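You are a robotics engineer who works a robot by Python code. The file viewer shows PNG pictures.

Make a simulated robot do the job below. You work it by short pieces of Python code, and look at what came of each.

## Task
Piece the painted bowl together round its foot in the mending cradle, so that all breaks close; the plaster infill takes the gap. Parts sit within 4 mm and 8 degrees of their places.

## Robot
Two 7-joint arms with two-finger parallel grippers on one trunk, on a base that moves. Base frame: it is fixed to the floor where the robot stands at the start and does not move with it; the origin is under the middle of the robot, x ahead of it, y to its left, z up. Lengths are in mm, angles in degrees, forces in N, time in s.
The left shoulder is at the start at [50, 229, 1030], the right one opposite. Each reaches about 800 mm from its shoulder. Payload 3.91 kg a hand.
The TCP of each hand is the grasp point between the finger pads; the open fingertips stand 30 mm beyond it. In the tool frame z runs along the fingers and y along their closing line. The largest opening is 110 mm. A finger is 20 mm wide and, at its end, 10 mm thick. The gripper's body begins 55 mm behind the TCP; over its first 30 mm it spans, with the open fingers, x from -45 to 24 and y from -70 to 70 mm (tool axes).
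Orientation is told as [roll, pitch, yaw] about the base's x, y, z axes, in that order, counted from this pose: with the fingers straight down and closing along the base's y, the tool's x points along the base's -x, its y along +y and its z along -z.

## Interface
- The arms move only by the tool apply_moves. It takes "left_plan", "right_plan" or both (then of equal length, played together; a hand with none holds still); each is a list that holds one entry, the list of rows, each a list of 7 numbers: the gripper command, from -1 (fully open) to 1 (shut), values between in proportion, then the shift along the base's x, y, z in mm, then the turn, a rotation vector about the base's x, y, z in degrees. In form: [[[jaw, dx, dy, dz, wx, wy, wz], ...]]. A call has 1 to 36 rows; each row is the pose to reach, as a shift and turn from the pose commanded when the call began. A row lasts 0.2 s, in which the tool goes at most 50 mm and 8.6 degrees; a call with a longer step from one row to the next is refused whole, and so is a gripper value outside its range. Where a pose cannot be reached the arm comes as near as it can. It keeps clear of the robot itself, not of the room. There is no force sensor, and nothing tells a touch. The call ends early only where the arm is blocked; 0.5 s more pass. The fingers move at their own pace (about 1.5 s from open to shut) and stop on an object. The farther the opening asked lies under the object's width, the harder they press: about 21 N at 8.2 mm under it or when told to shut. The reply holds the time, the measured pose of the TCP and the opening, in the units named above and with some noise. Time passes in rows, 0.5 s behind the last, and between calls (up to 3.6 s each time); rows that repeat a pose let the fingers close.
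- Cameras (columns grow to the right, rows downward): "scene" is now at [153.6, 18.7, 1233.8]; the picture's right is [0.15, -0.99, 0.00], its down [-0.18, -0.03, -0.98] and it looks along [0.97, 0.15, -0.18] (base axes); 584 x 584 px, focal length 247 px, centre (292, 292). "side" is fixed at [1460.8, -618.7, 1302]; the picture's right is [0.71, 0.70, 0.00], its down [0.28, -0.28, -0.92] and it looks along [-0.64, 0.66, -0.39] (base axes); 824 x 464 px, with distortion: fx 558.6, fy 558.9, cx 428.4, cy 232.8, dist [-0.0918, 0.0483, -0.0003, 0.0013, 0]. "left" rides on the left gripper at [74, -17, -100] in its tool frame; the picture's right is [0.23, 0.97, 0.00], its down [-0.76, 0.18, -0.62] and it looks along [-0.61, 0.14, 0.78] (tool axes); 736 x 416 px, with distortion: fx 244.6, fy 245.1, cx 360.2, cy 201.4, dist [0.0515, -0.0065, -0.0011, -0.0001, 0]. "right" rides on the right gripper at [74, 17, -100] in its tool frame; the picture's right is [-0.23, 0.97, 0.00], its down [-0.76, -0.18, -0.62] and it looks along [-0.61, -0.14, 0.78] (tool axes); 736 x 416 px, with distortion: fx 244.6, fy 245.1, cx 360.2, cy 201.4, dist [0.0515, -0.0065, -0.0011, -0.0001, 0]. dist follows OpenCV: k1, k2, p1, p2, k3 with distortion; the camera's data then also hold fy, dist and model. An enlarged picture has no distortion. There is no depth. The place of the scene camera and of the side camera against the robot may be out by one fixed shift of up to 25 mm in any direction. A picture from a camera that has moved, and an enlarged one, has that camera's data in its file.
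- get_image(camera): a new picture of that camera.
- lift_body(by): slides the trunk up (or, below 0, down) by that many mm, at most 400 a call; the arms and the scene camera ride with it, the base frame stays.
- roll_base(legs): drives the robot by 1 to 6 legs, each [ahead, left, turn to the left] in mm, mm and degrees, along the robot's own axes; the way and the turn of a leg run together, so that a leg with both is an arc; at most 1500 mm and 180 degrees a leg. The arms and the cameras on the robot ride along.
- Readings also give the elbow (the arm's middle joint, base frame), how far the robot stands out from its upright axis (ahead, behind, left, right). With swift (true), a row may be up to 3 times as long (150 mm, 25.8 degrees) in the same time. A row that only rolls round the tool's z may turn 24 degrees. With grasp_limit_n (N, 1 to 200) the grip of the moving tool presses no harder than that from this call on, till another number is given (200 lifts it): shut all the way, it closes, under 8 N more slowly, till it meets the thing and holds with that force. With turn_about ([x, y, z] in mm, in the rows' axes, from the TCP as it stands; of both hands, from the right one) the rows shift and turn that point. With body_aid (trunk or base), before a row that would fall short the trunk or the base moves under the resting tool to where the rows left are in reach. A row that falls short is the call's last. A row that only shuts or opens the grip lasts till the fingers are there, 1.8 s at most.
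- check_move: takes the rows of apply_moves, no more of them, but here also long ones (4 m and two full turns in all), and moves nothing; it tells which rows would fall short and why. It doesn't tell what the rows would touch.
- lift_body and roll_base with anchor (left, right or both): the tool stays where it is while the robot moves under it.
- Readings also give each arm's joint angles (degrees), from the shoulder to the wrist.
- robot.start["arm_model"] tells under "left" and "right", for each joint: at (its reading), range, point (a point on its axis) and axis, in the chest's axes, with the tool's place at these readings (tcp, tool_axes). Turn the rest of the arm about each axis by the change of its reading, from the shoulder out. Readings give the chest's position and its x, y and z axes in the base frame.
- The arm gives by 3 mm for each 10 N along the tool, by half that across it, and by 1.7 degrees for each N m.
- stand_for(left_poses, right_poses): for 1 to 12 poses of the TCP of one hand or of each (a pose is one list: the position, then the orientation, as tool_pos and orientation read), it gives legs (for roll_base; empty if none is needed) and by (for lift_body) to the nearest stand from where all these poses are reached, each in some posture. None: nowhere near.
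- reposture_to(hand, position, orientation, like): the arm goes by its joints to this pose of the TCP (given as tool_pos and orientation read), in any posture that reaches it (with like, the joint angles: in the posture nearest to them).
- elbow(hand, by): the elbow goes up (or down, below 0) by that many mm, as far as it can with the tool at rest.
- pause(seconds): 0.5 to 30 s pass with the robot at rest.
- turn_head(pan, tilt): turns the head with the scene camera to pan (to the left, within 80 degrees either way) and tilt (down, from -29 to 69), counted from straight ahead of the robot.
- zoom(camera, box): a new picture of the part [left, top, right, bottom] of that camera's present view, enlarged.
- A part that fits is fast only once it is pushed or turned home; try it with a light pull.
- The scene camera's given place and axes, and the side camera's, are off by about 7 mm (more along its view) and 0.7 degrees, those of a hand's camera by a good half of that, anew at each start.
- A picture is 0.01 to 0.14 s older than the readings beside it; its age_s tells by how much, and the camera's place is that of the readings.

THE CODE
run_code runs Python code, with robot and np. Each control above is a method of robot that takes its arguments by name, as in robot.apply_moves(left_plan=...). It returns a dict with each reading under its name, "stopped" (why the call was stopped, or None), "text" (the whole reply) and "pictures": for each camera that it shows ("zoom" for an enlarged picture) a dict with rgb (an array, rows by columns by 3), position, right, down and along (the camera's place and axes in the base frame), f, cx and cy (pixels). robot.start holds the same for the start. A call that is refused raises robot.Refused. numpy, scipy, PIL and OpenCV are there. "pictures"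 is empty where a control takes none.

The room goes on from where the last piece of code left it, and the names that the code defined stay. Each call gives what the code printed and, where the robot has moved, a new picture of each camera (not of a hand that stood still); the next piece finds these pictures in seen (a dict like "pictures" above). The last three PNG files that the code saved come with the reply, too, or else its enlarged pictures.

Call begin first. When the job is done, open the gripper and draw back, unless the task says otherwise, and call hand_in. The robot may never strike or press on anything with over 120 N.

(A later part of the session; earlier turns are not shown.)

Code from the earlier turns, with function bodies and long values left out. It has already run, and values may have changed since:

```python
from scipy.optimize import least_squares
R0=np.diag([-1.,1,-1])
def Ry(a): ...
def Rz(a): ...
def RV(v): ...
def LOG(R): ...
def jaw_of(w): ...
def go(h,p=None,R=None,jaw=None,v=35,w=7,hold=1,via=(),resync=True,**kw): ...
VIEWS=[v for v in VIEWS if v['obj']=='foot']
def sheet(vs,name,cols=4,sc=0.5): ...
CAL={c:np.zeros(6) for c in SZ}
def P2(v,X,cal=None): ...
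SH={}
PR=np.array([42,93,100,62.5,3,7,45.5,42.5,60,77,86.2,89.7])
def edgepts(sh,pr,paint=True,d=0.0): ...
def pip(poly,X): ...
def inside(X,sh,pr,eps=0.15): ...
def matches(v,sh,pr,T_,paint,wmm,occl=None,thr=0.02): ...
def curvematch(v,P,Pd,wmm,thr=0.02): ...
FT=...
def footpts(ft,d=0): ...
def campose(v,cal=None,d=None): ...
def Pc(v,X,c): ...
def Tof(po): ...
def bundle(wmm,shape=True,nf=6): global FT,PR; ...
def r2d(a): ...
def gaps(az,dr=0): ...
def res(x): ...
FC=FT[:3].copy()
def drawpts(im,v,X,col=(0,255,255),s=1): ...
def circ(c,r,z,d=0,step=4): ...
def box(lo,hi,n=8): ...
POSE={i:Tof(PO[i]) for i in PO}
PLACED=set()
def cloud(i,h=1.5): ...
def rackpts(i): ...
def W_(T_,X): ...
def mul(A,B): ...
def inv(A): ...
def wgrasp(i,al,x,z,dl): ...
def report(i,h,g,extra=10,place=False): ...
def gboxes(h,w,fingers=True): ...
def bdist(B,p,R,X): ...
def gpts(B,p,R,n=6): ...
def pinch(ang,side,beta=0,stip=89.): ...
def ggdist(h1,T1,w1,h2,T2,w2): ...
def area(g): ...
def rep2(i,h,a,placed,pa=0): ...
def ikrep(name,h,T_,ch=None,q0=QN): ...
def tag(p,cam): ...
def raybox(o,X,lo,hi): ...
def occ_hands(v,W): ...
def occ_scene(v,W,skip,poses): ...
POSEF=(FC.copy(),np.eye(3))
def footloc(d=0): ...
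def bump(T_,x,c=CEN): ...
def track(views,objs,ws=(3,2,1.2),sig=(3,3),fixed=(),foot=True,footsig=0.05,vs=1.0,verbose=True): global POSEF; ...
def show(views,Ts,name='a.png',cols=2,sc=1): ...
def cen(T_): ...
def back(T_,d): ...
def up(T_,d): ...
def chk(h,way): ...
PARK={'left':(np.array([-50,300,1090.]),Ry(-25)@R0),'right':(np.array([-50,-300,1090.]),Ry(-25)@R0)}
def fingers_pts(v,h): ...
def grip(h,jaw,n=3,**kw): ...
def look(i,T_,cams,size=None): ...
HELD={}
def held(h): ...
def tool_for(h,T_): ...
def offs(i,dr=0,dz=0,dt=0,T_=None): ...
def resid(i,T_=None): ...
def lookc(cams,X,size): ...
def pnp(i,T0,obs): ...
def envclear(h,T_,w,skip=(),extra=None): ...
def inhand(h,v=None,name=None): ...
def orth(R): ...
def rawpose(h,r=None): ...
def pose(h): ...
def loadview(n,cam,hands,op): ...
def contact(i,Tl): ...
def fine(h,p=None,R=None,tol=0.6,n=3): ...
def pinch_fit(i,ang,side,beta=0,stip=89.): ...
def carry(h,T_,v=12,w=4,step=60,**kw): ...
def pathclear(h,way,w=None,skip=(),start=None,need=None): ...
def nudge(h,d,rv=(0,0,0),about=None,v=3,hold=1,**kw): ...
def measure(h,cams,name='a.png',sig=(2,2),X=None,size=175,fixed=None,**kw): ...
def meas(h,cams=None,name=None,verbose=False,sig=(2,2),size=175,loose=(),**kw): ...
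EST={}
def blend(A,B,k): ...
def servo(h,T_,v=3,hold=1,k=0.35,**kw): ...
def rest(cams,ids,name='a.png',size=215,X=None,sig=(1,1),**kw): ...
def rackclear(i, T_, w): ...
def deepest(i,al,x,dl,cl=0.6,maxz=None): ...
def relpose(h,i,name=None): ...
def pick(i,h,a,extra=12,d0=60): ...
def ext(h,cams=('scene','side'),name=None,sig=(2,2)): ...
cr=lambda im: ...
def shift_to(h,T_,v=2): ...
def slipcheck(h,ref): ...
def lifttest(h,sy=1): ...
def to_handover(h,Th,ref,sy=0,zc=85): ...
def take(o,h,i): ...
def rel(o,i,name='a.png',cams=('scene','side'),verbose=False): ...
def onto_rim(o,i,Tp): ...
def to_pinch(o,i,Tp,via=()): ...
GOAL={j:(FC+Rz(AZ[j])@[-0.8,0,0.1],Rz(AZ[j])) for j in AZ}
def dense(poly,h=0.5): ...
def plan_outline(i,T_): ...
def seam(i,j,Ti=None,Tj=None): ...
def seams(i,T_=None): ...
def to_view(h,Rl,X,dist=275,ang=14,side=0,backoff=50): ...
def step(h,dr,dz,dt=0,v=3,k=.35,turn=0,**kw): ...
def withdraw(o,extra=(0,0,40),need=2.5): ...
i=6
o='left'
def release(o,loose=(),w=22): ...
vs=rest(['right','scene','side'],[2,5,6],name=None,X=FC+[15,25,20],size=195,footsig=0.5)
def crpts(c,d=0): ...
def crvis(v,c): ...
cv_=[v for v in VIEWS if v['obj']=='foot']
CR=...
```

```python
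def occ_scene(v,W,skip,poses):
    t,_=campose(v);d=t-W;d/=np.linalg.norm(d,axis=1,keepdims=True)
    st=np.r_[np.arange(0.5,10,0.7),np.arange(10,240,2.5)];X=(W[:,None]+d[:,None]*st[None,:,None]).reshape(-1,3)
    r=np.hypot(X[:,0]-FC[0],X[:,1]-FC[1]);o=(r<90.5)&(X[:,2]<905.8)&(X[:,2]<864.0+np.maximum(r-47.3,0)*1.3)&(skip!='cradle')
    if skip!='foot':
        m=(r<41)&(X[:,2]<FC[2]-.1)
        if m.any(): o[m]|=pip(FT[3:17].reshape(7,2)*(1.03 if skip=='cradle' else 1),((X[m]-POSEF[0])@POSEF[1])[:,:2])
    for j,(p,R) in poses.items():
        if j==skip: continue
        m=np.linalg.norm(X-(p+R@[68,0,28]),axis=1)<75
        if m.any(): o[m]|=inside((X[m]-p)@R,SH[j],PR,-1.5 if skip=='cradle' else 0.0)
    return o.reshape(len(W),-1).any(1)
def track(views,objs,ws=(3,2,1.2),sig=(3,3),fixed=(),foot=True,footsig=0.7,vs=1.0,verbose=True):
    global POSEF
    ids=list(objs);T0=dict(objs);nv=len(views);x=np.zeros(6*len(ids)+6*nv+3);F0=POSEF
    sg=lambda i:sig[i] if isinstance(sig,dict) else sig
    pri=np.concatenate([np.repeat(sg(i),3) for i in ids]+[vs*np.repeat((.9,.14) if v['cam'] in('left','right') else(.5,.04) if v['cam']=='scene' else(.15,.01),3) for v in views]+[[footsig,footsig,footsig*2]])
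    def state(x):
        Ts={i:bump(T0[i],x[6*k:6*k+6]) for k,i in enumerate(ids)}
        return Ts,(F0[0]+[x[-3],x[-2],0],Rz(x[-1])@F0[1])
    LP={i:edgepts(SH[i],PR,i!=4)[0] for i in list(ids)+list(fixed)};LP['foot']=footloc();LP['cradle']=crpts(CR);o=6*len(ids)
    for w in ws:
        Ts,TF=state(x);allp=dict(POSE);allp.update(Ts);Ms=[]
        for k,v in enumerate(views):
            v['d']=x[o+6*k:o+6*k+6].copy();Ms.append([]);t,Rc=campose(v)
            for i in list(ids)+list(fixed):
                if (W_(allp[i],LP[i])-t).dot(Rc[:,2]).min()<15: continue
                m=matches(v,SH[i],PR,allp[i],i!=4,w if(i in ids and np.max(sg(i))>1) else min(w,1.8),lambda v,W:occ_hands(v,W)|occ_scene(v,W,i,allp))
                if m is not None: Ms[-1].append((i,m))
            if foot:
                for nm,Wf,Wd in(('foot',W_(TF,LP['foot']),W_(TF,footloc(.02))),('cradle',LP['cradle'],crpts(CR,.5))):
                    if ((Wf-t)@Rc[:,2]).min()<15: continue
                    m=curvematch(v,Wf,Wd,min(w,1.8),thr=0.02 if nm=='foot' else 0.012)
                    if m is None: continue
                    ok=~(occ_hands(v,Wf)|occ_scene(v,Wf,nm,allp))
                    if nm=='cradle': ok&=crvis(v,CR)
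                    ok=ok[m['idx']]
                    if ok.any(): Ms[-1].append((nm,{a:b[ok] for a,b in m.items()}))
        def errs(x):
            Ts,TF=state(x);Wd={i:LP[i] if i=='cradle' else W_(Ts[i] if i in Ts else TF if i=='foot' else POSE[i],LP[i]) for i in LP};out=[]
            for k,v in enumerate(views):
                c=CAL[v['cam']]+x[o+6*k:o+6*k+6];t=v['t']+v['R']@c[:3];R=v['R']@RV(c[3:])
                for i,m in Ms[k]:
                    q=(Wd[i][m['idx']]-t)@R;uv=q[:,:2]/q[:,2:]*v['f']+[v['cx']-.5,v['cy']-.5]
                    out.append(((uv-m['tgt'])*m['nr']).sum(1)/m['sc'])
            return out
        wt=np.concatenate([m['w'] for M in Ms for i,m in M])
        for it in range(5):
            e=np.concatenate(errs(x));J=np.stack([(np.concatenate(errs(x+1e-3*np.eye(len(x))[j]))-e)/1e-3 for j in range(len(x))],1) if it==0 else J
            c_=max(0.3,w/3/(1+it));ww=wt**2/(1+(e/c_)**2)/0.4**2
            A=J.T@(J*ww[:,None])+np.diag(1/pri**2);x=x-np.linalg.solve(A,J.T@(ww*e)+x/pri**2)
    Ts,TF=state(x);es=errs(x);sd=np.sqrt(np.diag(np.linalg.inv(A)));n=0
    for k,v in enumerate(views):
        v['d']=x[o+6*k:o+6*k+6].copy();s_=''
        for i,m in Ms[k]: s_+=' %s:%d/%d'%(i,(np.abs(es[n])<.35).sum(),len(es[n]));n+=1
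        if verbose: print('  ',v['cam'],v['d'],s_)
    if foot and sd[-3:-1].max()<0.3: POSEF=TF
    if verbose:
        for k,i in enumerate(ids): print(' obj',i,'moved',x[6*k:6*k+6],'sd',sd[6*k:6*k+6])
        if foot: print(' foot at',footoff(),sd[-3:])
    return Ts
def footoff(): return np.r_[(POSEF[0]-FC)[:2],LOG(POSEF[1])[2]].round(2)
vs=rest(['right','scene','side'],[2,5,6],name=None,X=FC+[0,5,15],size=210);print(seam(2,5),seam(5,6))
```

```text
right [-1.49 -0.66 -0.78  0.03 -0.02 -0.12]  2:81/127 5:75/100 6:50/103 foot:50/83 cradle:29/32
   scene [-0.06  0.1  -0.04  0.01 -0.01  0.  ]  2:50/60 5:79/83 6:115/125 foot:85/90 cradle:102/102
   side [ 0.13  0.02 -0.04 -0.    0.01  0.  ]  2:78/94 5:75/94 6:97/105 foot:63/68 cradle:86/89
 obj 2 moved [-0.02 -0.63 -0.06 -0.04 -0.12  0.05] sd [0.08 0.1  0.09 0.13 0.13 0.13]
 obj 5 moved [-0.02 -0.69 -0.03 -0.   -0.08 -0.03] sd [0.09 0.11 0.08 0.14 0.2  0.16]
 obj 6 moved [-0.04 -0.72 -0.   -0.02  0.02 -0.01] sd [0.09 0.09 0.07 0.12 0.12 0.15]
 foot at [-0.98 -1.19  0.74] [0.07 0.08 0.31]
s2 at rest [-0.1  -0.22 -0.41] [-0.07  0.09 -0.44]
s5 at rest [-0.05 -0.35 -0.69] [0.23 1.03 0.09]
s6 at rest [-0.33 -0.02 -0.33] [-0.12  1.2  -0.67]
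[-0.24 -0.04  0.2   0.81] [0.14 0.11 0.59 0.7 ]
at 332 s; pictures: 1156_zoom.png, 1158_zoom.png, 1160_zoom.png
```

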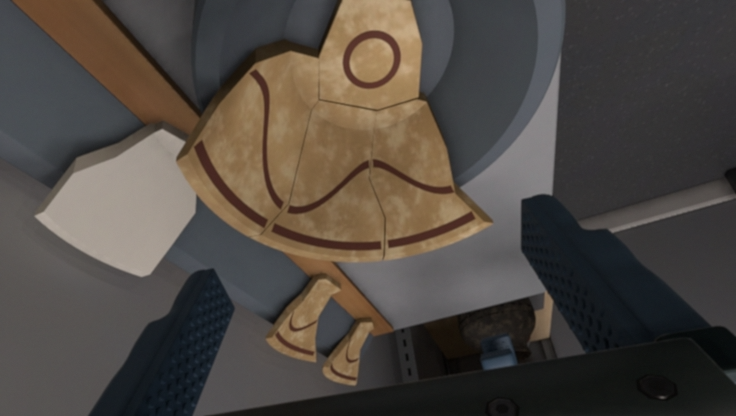

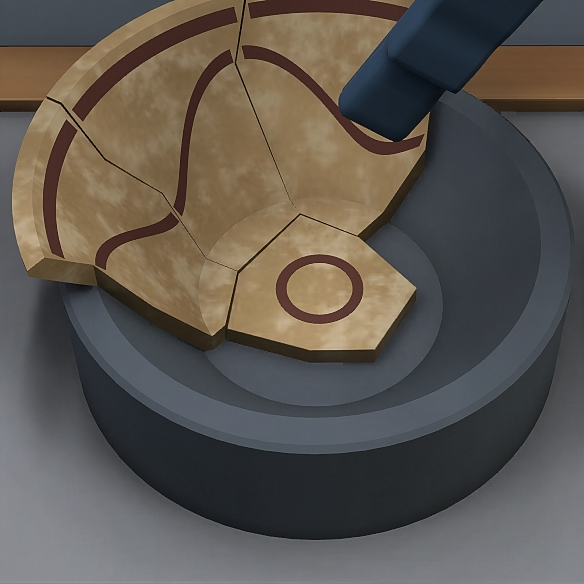

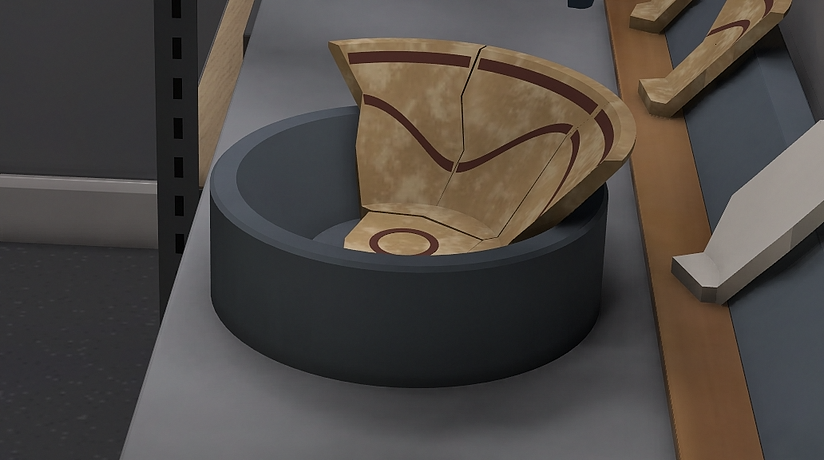

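```python
pathclear('right',[PARK['right']],need=10);go('right',*PARK['right'],v=25)
i=3;h='left';o='right'
Tm=(np.array([10,240,1030.]),Ry(-40)@R0);pathclear(h,[Tm],need=10);go(h,*Tm,v=25)
a=deepest(i,46,52.3,-2.2,0.3);rep2(i,h,a,[2,5,6])
pick(i,h,a)
ref=lifttest(h,-1)
Tw=inv(HELD[h][1]);Tp=pinch_fit(i,-2,-1,-6);Th=(FC+[-5,-8,80],Rz(-70))
print('hands',ggdist(h,Tw,58,o,Tp,28),envclear(o,mul(GOAL[i],Tp),22,skip=[i]),envclear(o,back(mul(GOAL[i],Tp),50),22,skip=[i]),envclear(h,mul(Th,Tw),58,skip=[i]))
ikrep('give',h,mul(Th,Tw));ikrep('take',o,mul(Th,Tp));ikrep('place',o,mul(GOAL[i],Tp))
```

```text
clear right {'wall': 152.1, 'table': 159.7, 'fix': 104.1, 'hand': 142.9, 'sherd': 76.4}
clear left {'wall': 193.1, 'table': 137.3, 'fix': 115.0, 'hand': 370.1, 'sherd': 83.3}
3 (46, 52.3, 2.2, -2.2) {'w': 41.7, 'self': 5.0, 'rack': 3.0, 'cradle': 77.0, 'wall': 70.0, 'nb': 58.4, 'cA': 'x -10..-0 z 21..29', 'cB': 'x -10..4 z 21..29', 'bowl': 61.2, 'hand': 44.7}
clear left {'wall': 111.5, 'table': 54.5, 'fix': 47.9, 'hand': 391.7, 'sherd': 46.3}
clear left {'wall': 69.8, 'table': 11.4, 'fix': 1.0, 'hand': 400.3, 'sherd': 5.9}
before closing: y 21.0 -20.7 x -9.9..-5.1 z 24.3..28.7 | x -9.9..-3.2 z 23.3..28.5 tool err [ 0.21 -0.27  0.11]
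opening 40.5 model 41.67577957828184
in hand: shift [ 0.29 -0.52  0.07] turn [ 0.67  0.08 -0.19] open 40.5 t 344.8
y 20.3 -21.3 x -9.9..-5.5 z 22.5..28.9 | x -9.9..-2.0 z 23.7..28.3
lifted (array([-0.03,  0.02], dtype=float32), 1.0) 40.5
shaken (array([-0.01,  0.  ], dtype=float32), 1.0) 40.5
shaken (array([-0.02,  0.04], dtype=float32), 0.99) 40.5
shaken (array([-0.03,  0.02], dtype=float32), 1.0) 40.5
in hand (all cameras): shift [ 0.23 -0.07 -0.5 ] turn [ 0.12 -0.08  0.02] open 40.5
y 20.3 -21.4 x -10.0..-5.5 z 22.1..28.4 | x -9.9..-1.8 z 23.2..27.8 lowest 859.6
pinch turn [-0.11  0.03] width 7.73
hands 44.991291038473015 {'wall': 79.9, 'table': 57.3, 'cradle': 7.7, 'rack': 74.2, 's2': 26.7} {'wall': 69.7, 'table': 96.6, 'cradle': 57.7, 'rack': 100.0, 's2': 62.5} {'wall': 166.2, 'table': 97.9, 'cradle': 43.1, 'rack': 112.8, 's2': 34.7}
give           l [ 71.  32. -81. 107.  71. -48.   2.] err 0.0 marg 37 elbow [-145.  378. 1093.] wrist [ -40.   96. 1107.]
take           r [ 74.  43. -69.  94. 108. -76.  31.] err 0.0 marg 39 elbow [-172. -423. 1122.] wrist [  42. -218. 1173.]
place          r [ 68.  33. -70.  78. 106. -79.  11.] err 0.0 marg 36 elbow [-152. -379. 1086.] wrist [  87. -196. 1093.]
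at 349 s; pictures: scene, right, left, side, a.png
```

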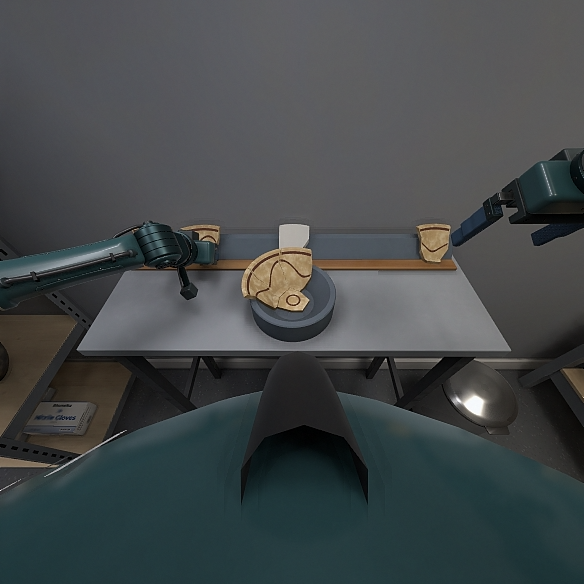

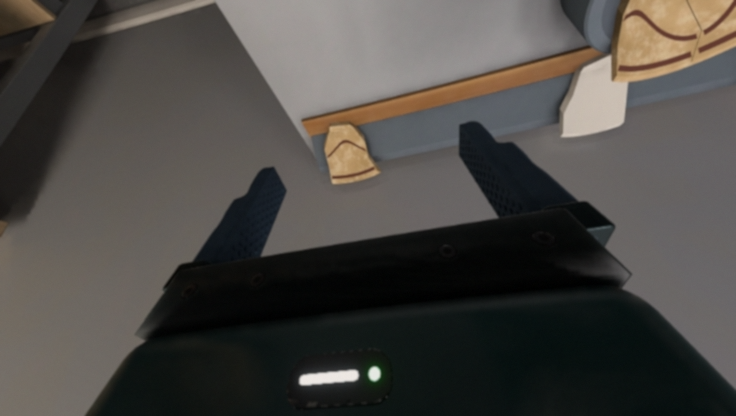

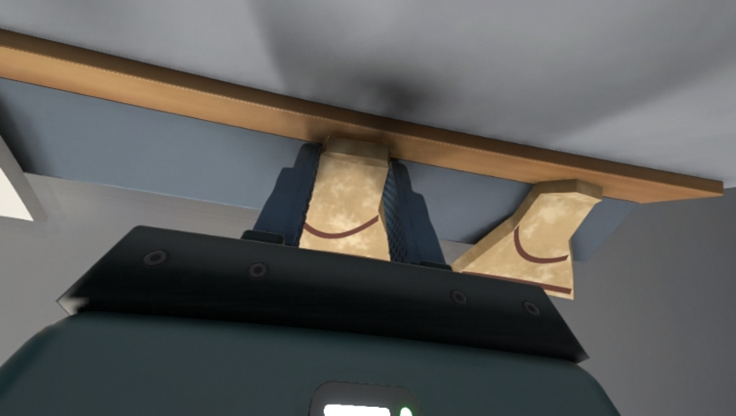

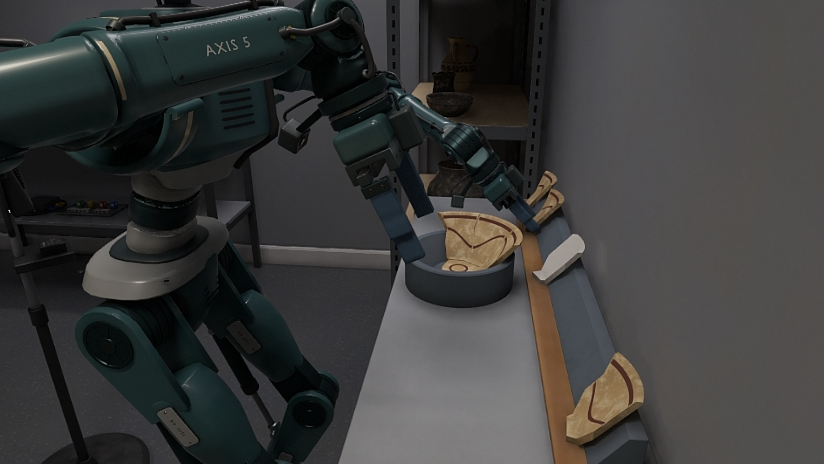

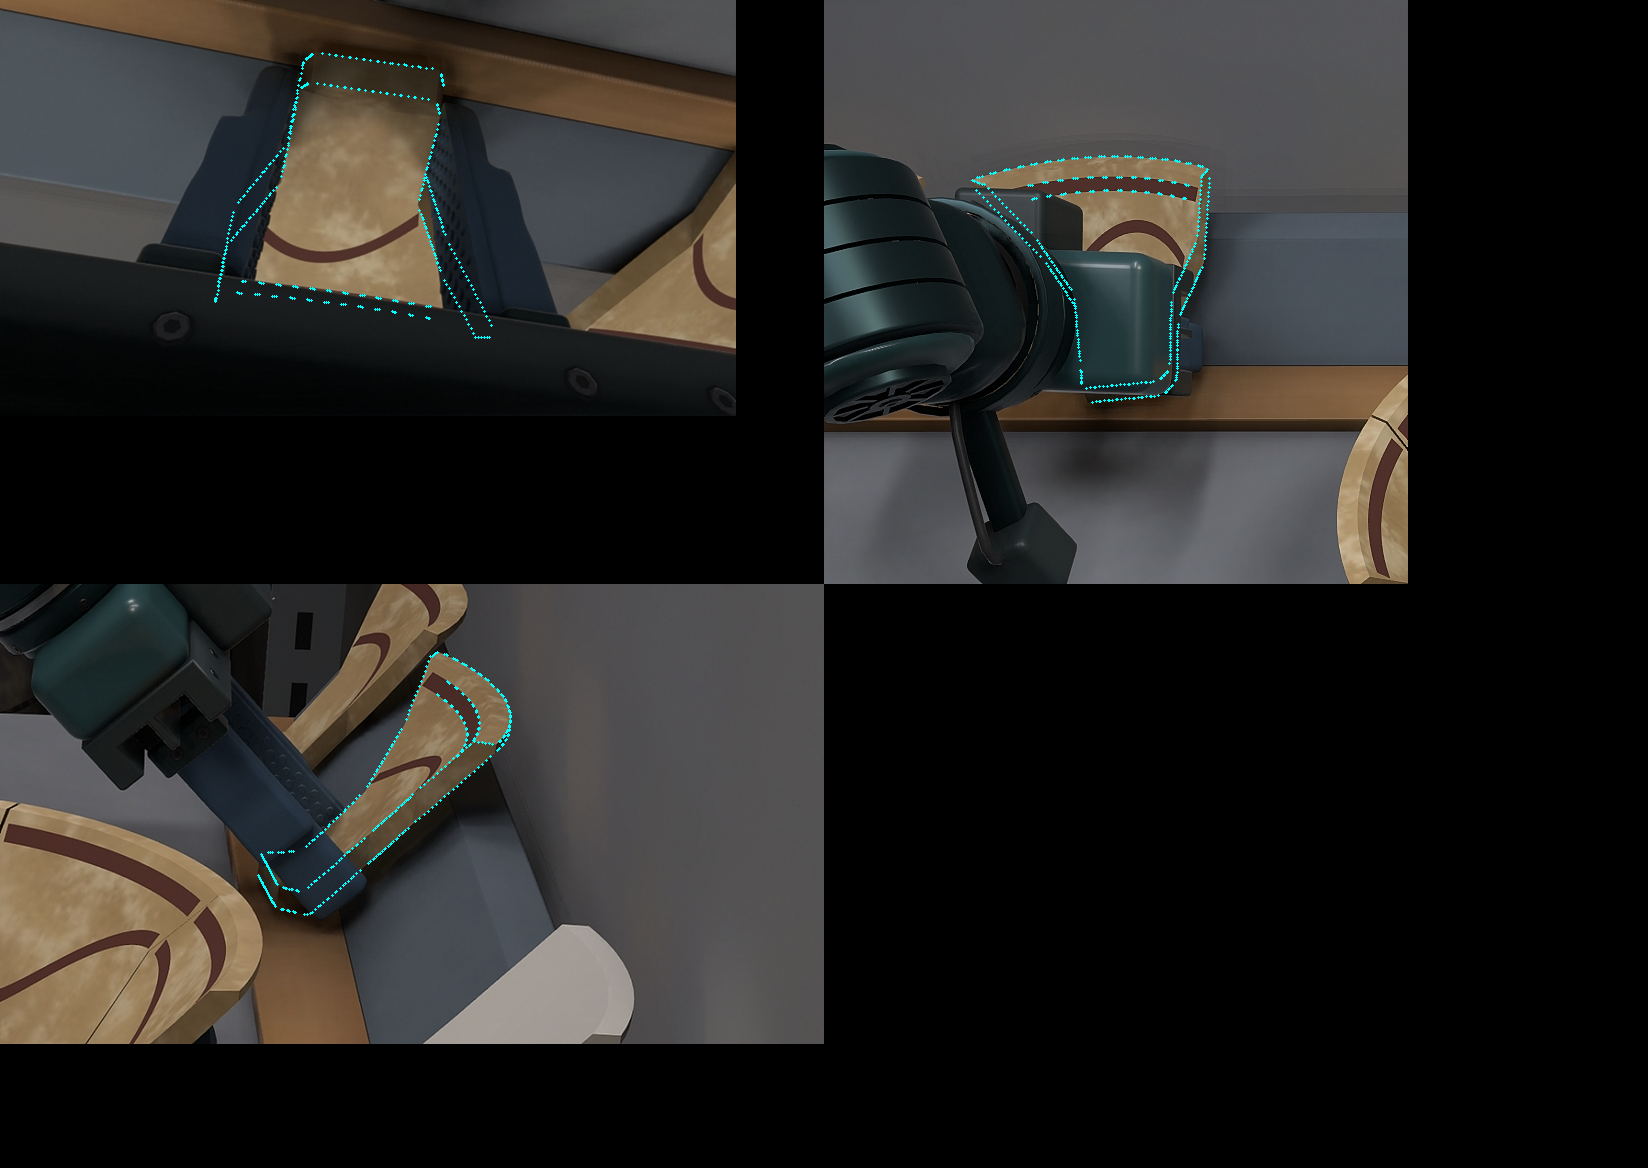

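```python
Th=(FC+[-5,-12,74],Rz(-70))
to_handover(h,Th,ref,sy=-1,zc=95)
e=to_pinch(o,i,Tp)
if e<2.5:
    take(o,h,i)
    to_view(h,Rz(-75)@Ry(-28)@R0,FC+[15,-30,15],dist=280)
    vs=meas(o,verbose=True,sig=(3,2),name='b.png');EST.pop(o,None)
```

```text
clear left {'wall': 79.2, 'table': 22.1, 'fix': 13.8, 'hand': 398.4, 'sherd': 54.2, 'load-fix': 11.2, 'load-table': 19.5, 'load-sherd': 25.6, 'load-hand': 472.1}
clear left {'wall': 88.5, 'table': 42.6, 'fix': 34.3, 'hand': 182.2, 'sherd': 25.9, 'load-fix': 31.7, 'load-table': 40.0, 'load-sherd': 23.5, 'load-hand': 132.0}
(array([-0.01,  0.  ], dtype=float32), 1.0) (array([ 0.03, -0.03], dtype=float32), 0.99) (array([-0.04, -0.15], dtype=float32), 0.93) (array([-0.06, -0.12], dtype=float32), 0.93) 
seen - expected [-0.74  0.84  0.12]
clear right {'wall': 126.6, 'table': 161.4, 'fix': 117.1, 'hand': 66.9, 'sherd': 22.2}
every row is in reach
clear right {'wall': 132.4, 'table': 128.4, 'fix': 76.7, 'hand': 41.2, 'sherd': 10.1}
in line with the pads: y -5.0..2.9, z from 48.6
in line with the pads: y -3.9..4.0, z from 17.4
in line with the pads: y -4.3..3.5, z from 6.8
pinch error [ 0.69 -0.37  0.25] [ 0.21  0.12 -0.17] q [  95.8   45.1 -100.8   94.   126.9  -60.3   22. ]
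pinch 7.8 giver 40.5 40.5
in line with the pads: y -4.3..3.7, z from 6.5
pinch now 7.7
view           l [ 86.  37. -79. 104.  93. -71.  -8.] err 0.0 marg 40 elbow [-145.  403. 1163.] wrist [ -11.  138. 1210.]
clear left {'wall': 168.8, 'table': 98.9, 'fix': 44.5, 'hand': 43.3, 'sherd': 6.1}
clear left {'wall': 144.3, 'table': 137.5, 'fix': 81.9, 'hand': 66.5, 'sherd': 52.5}
   left [ 0.52  0.24 -0.16 -0.08 -0.07 -0.07]  3:93/104 2:62/100 5:46/55 foot:39/42 cradle:36/36
   scene [-0.14  0.17  0.32  0.01 -0.01 -0.01]  3:102/104 2:88/98 5:25/28 6:32/37 foot:87/90 cradle:72/73
   side [ 0.15  0.   -0.06  0.    0.01  0.  ]  3:40/48 2:73/87 5:23/36 6:51/59 foot:61/68 cradle:81/84
 obj 3 moved [ 0.11  0.05 -0.02 -0.14  0.09 -0.27] sd [0.07 0.08 0.09 0.12 0.13 0.16]
 foot at [-0.95 -1.13  0.82] [0.06 0.06 0.3 ]
  s3 off: [  7.05 -24.38  72.44] [ -1.07   0.67 -13.14] unexpected [ 0.01  0.12 -0.02] open 7.7
at 378 s; pictures: scene, right, left, side, a.png, b.png
```

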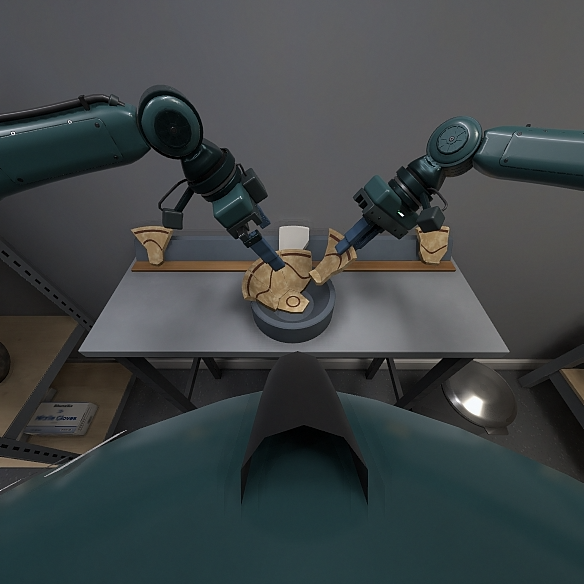

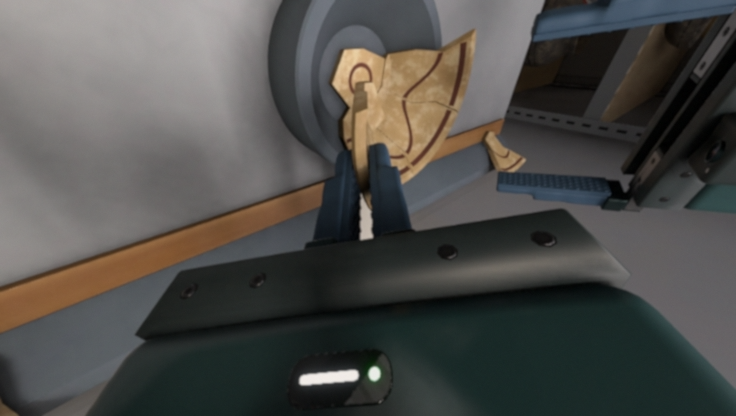

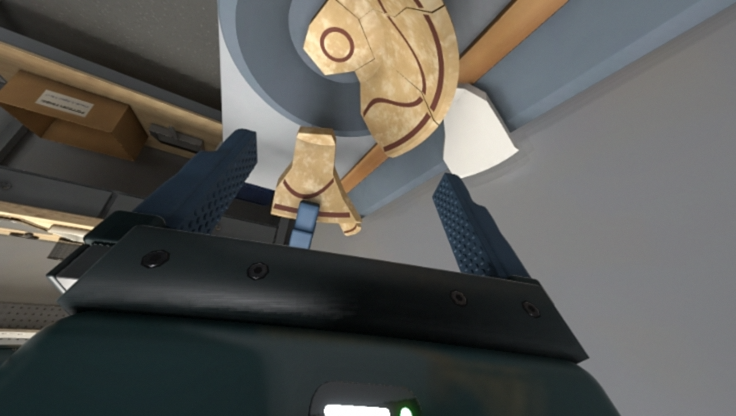

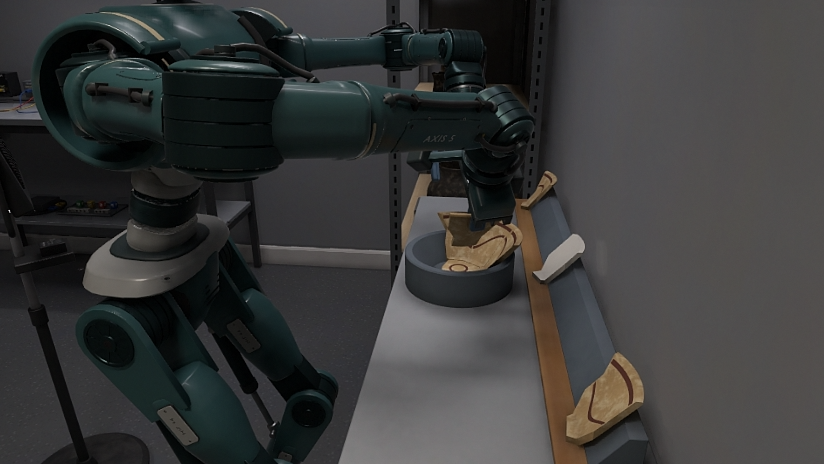

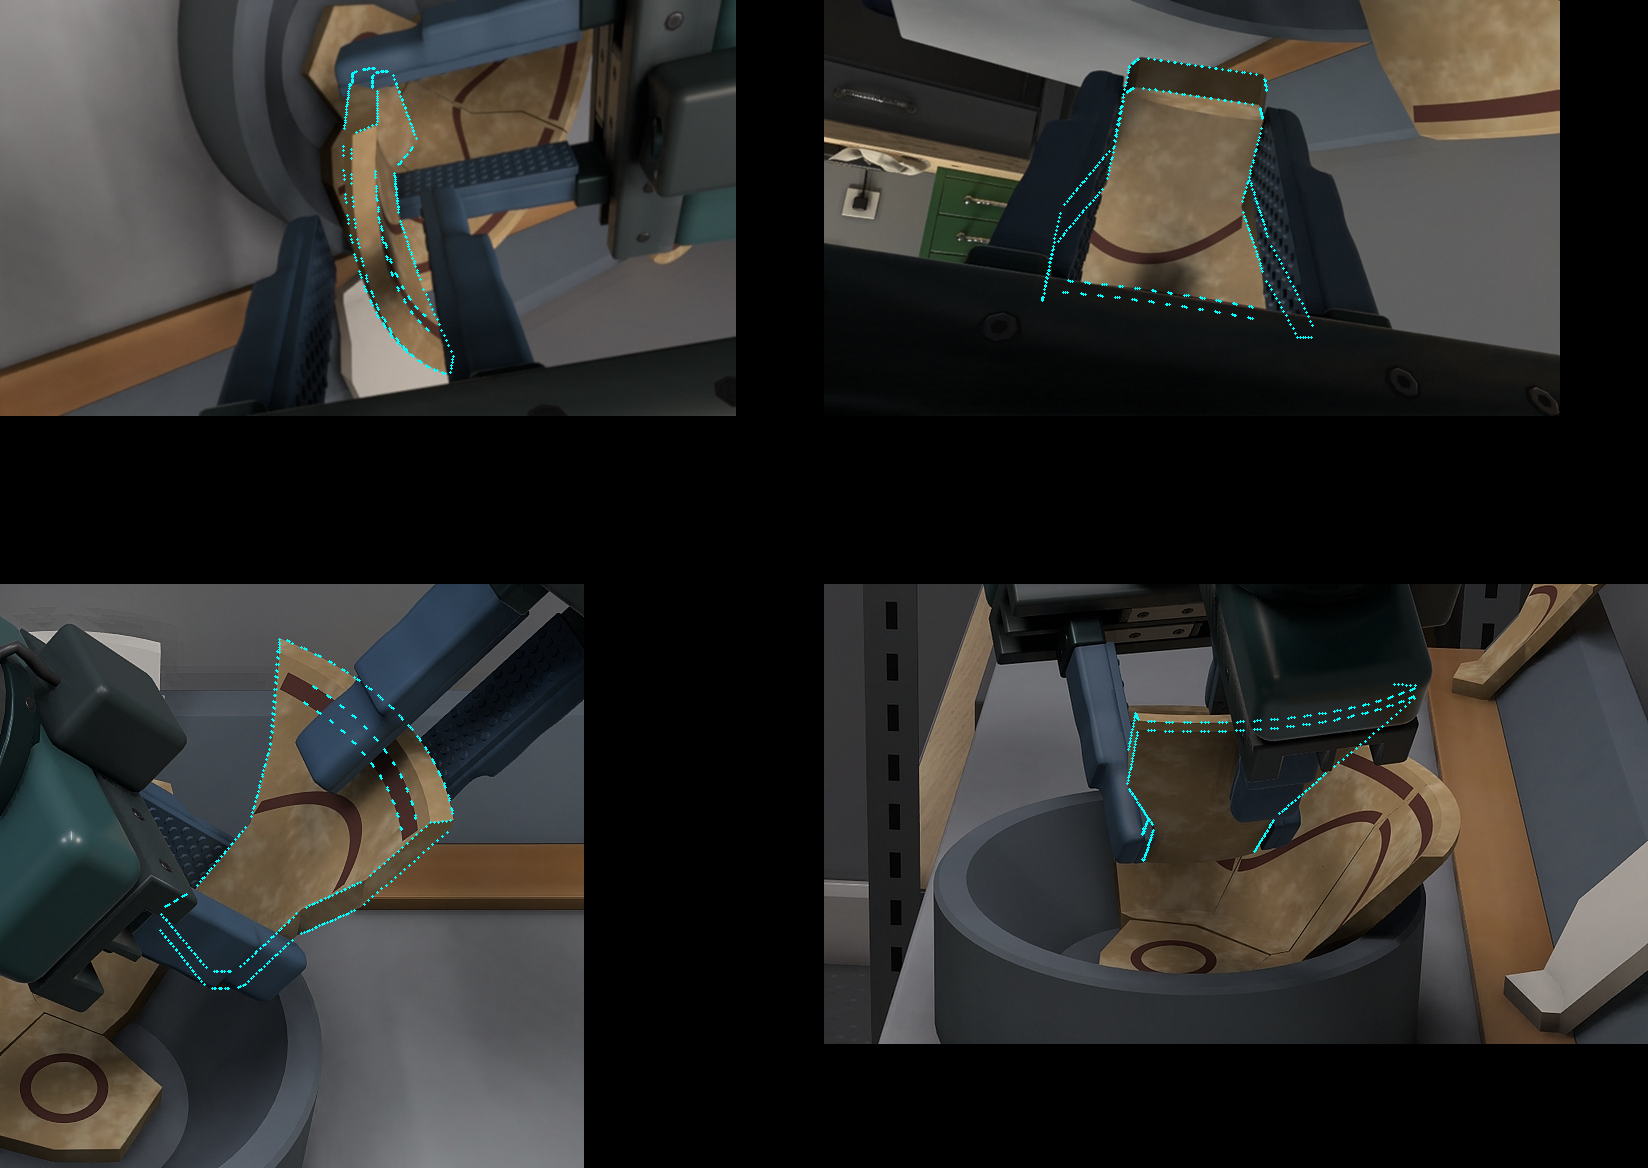

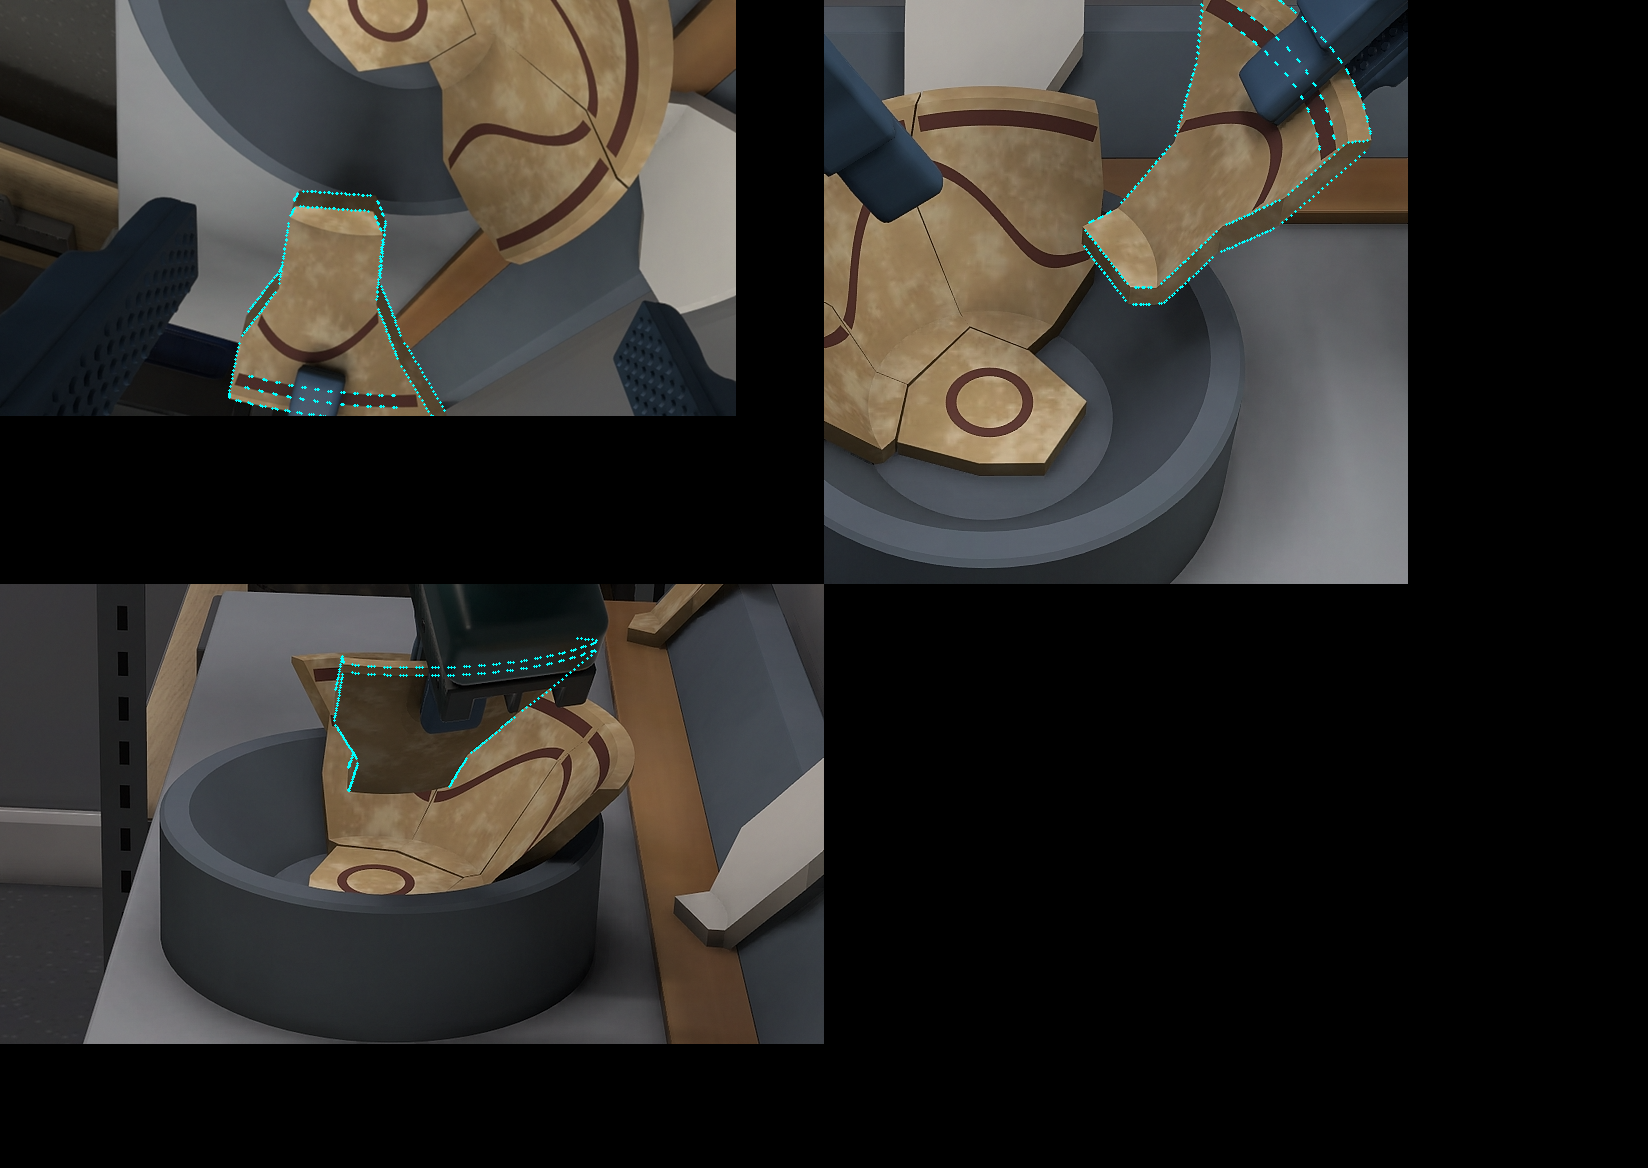

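```python
def step(h,dr,dz,dt=0,v=3,k=.35,turn=0,hold=2,**kw):
    i=HELD[h][0];T_=offs(i,dr,dz,dt);T_=(FC+Rz(turn)@(T_[0]-FC),Rz(turn)@T_[1])
    vs=servo(h,T_,v=v,k=k,hold=hold,**kw);print('      ',seams(i),'foot',footoff());return vs
pathclear(o,[tool_for(o,offs(i,6,42,-6)),tool_for(o,offs(i,5,18,-4))],need=2)
step(o,6,42,-6,v=6,k=.7);step(o,5,18,-4,v=5,k=.5);step(o,3.8,9,-3,k=.5)
step(o,2.2,4.5,-2.0,k=.5);step(o,1.1,2.0,-1.0,loose=[2]);vs=step(o,0.3,0.6,-0.2,loose=[2],name='a.png')
```

```text
clear right {'wall': 80.2, 'table': 79.2, 'fix': 25.1, 'hand': 108.3, 'sherd': 39.5, 'load-fix': 6.6, 'load-table': 34.1, 'load-sherd': 4.3, 'load-hand': 101.1}
  s3 off: [ 6.08 -6.29 41.82] [-0.18 -0.   -0.18] unexpected [ 0.08 -0.29 -0.18] open 7.7
        gap to 2 [8.06 6.63 8.89 8.52] foot [-0.96 -1.13  0.86]
  s3 off: [ 5.17 -4.26 18.27] [-0.02  0.41  0.22] unexpected [ 0.17 -0.26  0.27] open 7.7
        gap to 2 [5.93 4.63 6.77 6.7 ] foot [-0.94 -1.16  0.73]
  s3 off: [ 4.22 -3.64  8.93] [ 0.07 -0.25  0.16] unexpected [ 0.42 -0.64 -0.07] open 7.7
        gap to 2 [5.08 3.91 5.64 5.38] foot [-0.94 -1.11  0.72]
  s3 off: [ 3.21 -2.01  4.97] [-0.06  0.    0.11] unexpected [ 1.01 -0.01  0.47] open 7.9
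        gap to 2 [3.21 2.25 3.83 3.88] foot [-0.94 -1.1   0.82]
   sherd 2 moved [ 0.07 -0.26  0.28] now [ 0.   -0.47 -0.13] [-0.36  0.71 -0.29]
  s3 off: [ 1.59 -0.93  2.34] [ 0.02 -0.1   0.12] unexpected [0.49 0.07 0.34] open 7.9
        gap to 2 [1.15 0.77 1.65 1.73] foot [-0.88 -1.2   0.75]
   sherd 2 moved [0.15 0.29 0.27] now [ 0.12 -0.16  0.14] [-0.13  0.86 -0.28]
  s3 off: [0.03 0.01 0.68] [ 0.25  0.17 -0.22] unexpected [-0.27  0.21  0.08] open 7.9
        gap to 2 [-0.2  -0.15  0.28  0.5 ] foot [-1.1  -0.81  0.42]
at 386 s; pictures: scene, right, side, a.png
```

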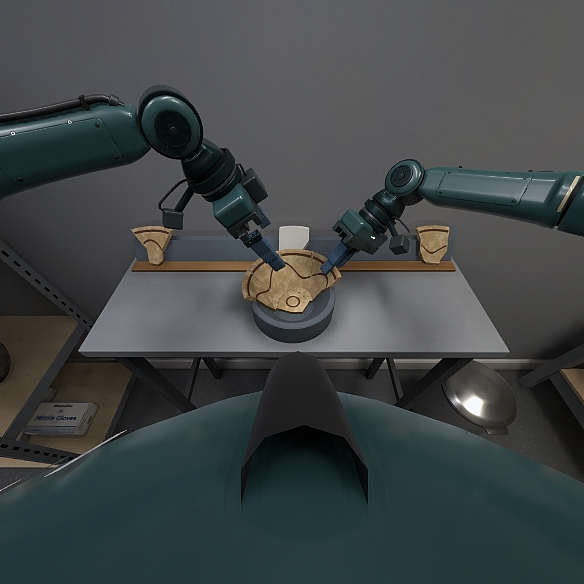

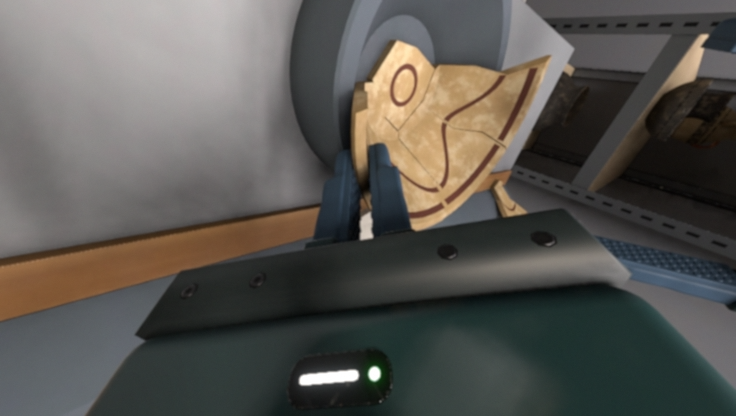

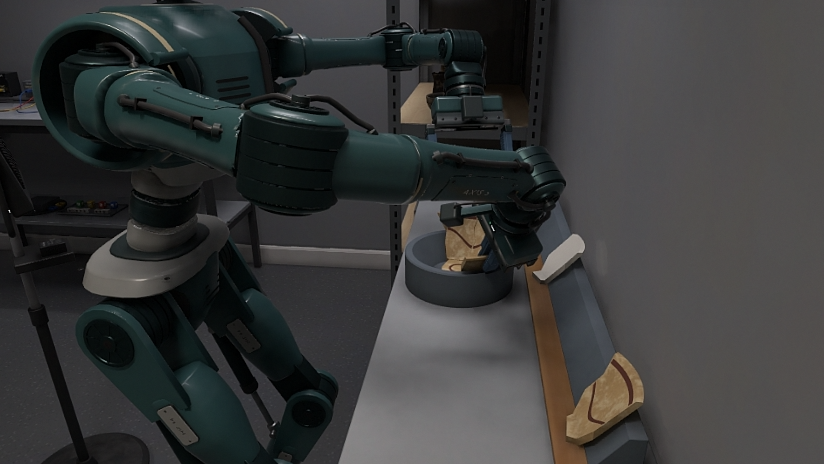

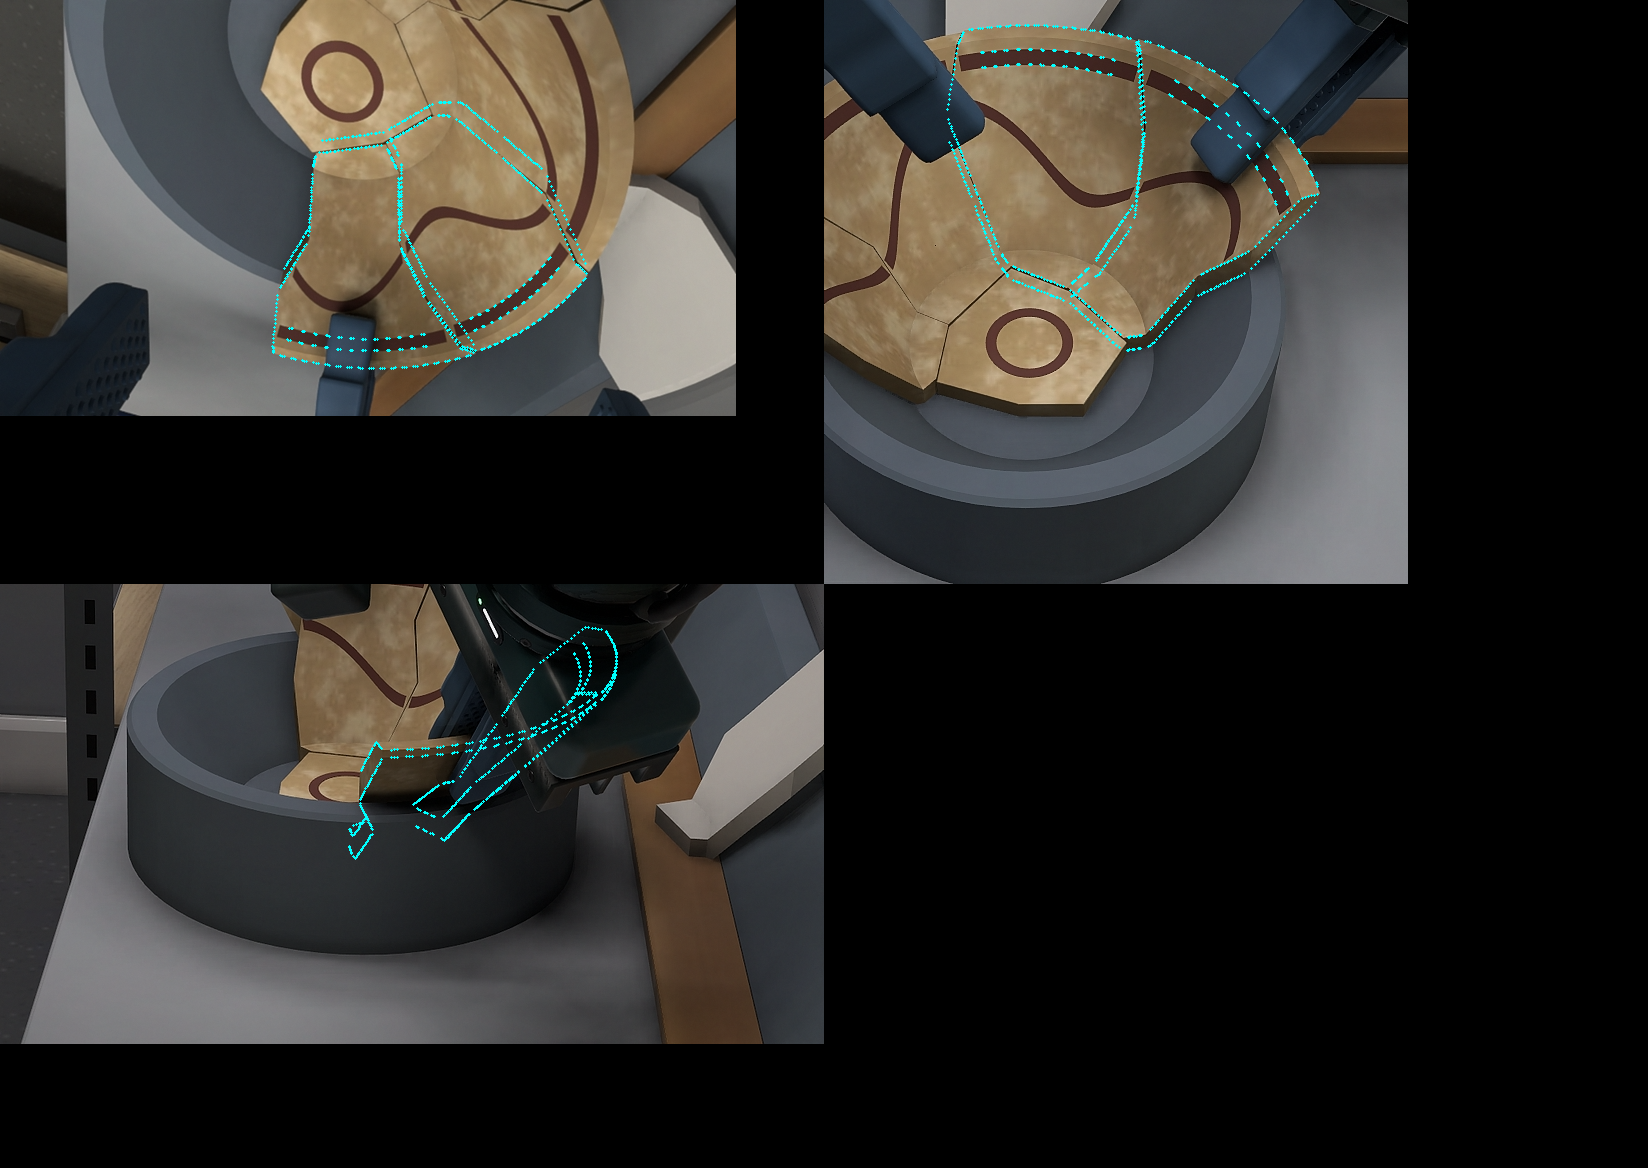

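```python
step(o,0,0,0.3,loose=[2])
```

```text
   sherd 2 moved [0.03 0.28 0.17] now [0.12 0.12 0.31] [ 0.04  0.78 -0.15]
  s3 off: [-0.34  0.25  0.13] [ 0.24  0.22 -0.21] unexpected [-0.34 -0.05  0.13] open 7.9
        gap to 2 [-0.25 -0.14  0.1   0.31] foot [-1.39 -0.68 -0.49]
at 386 s; pictures: scene, side, 1370_zoom.png, 1372_zoom.png, 1374_zoom.png
```

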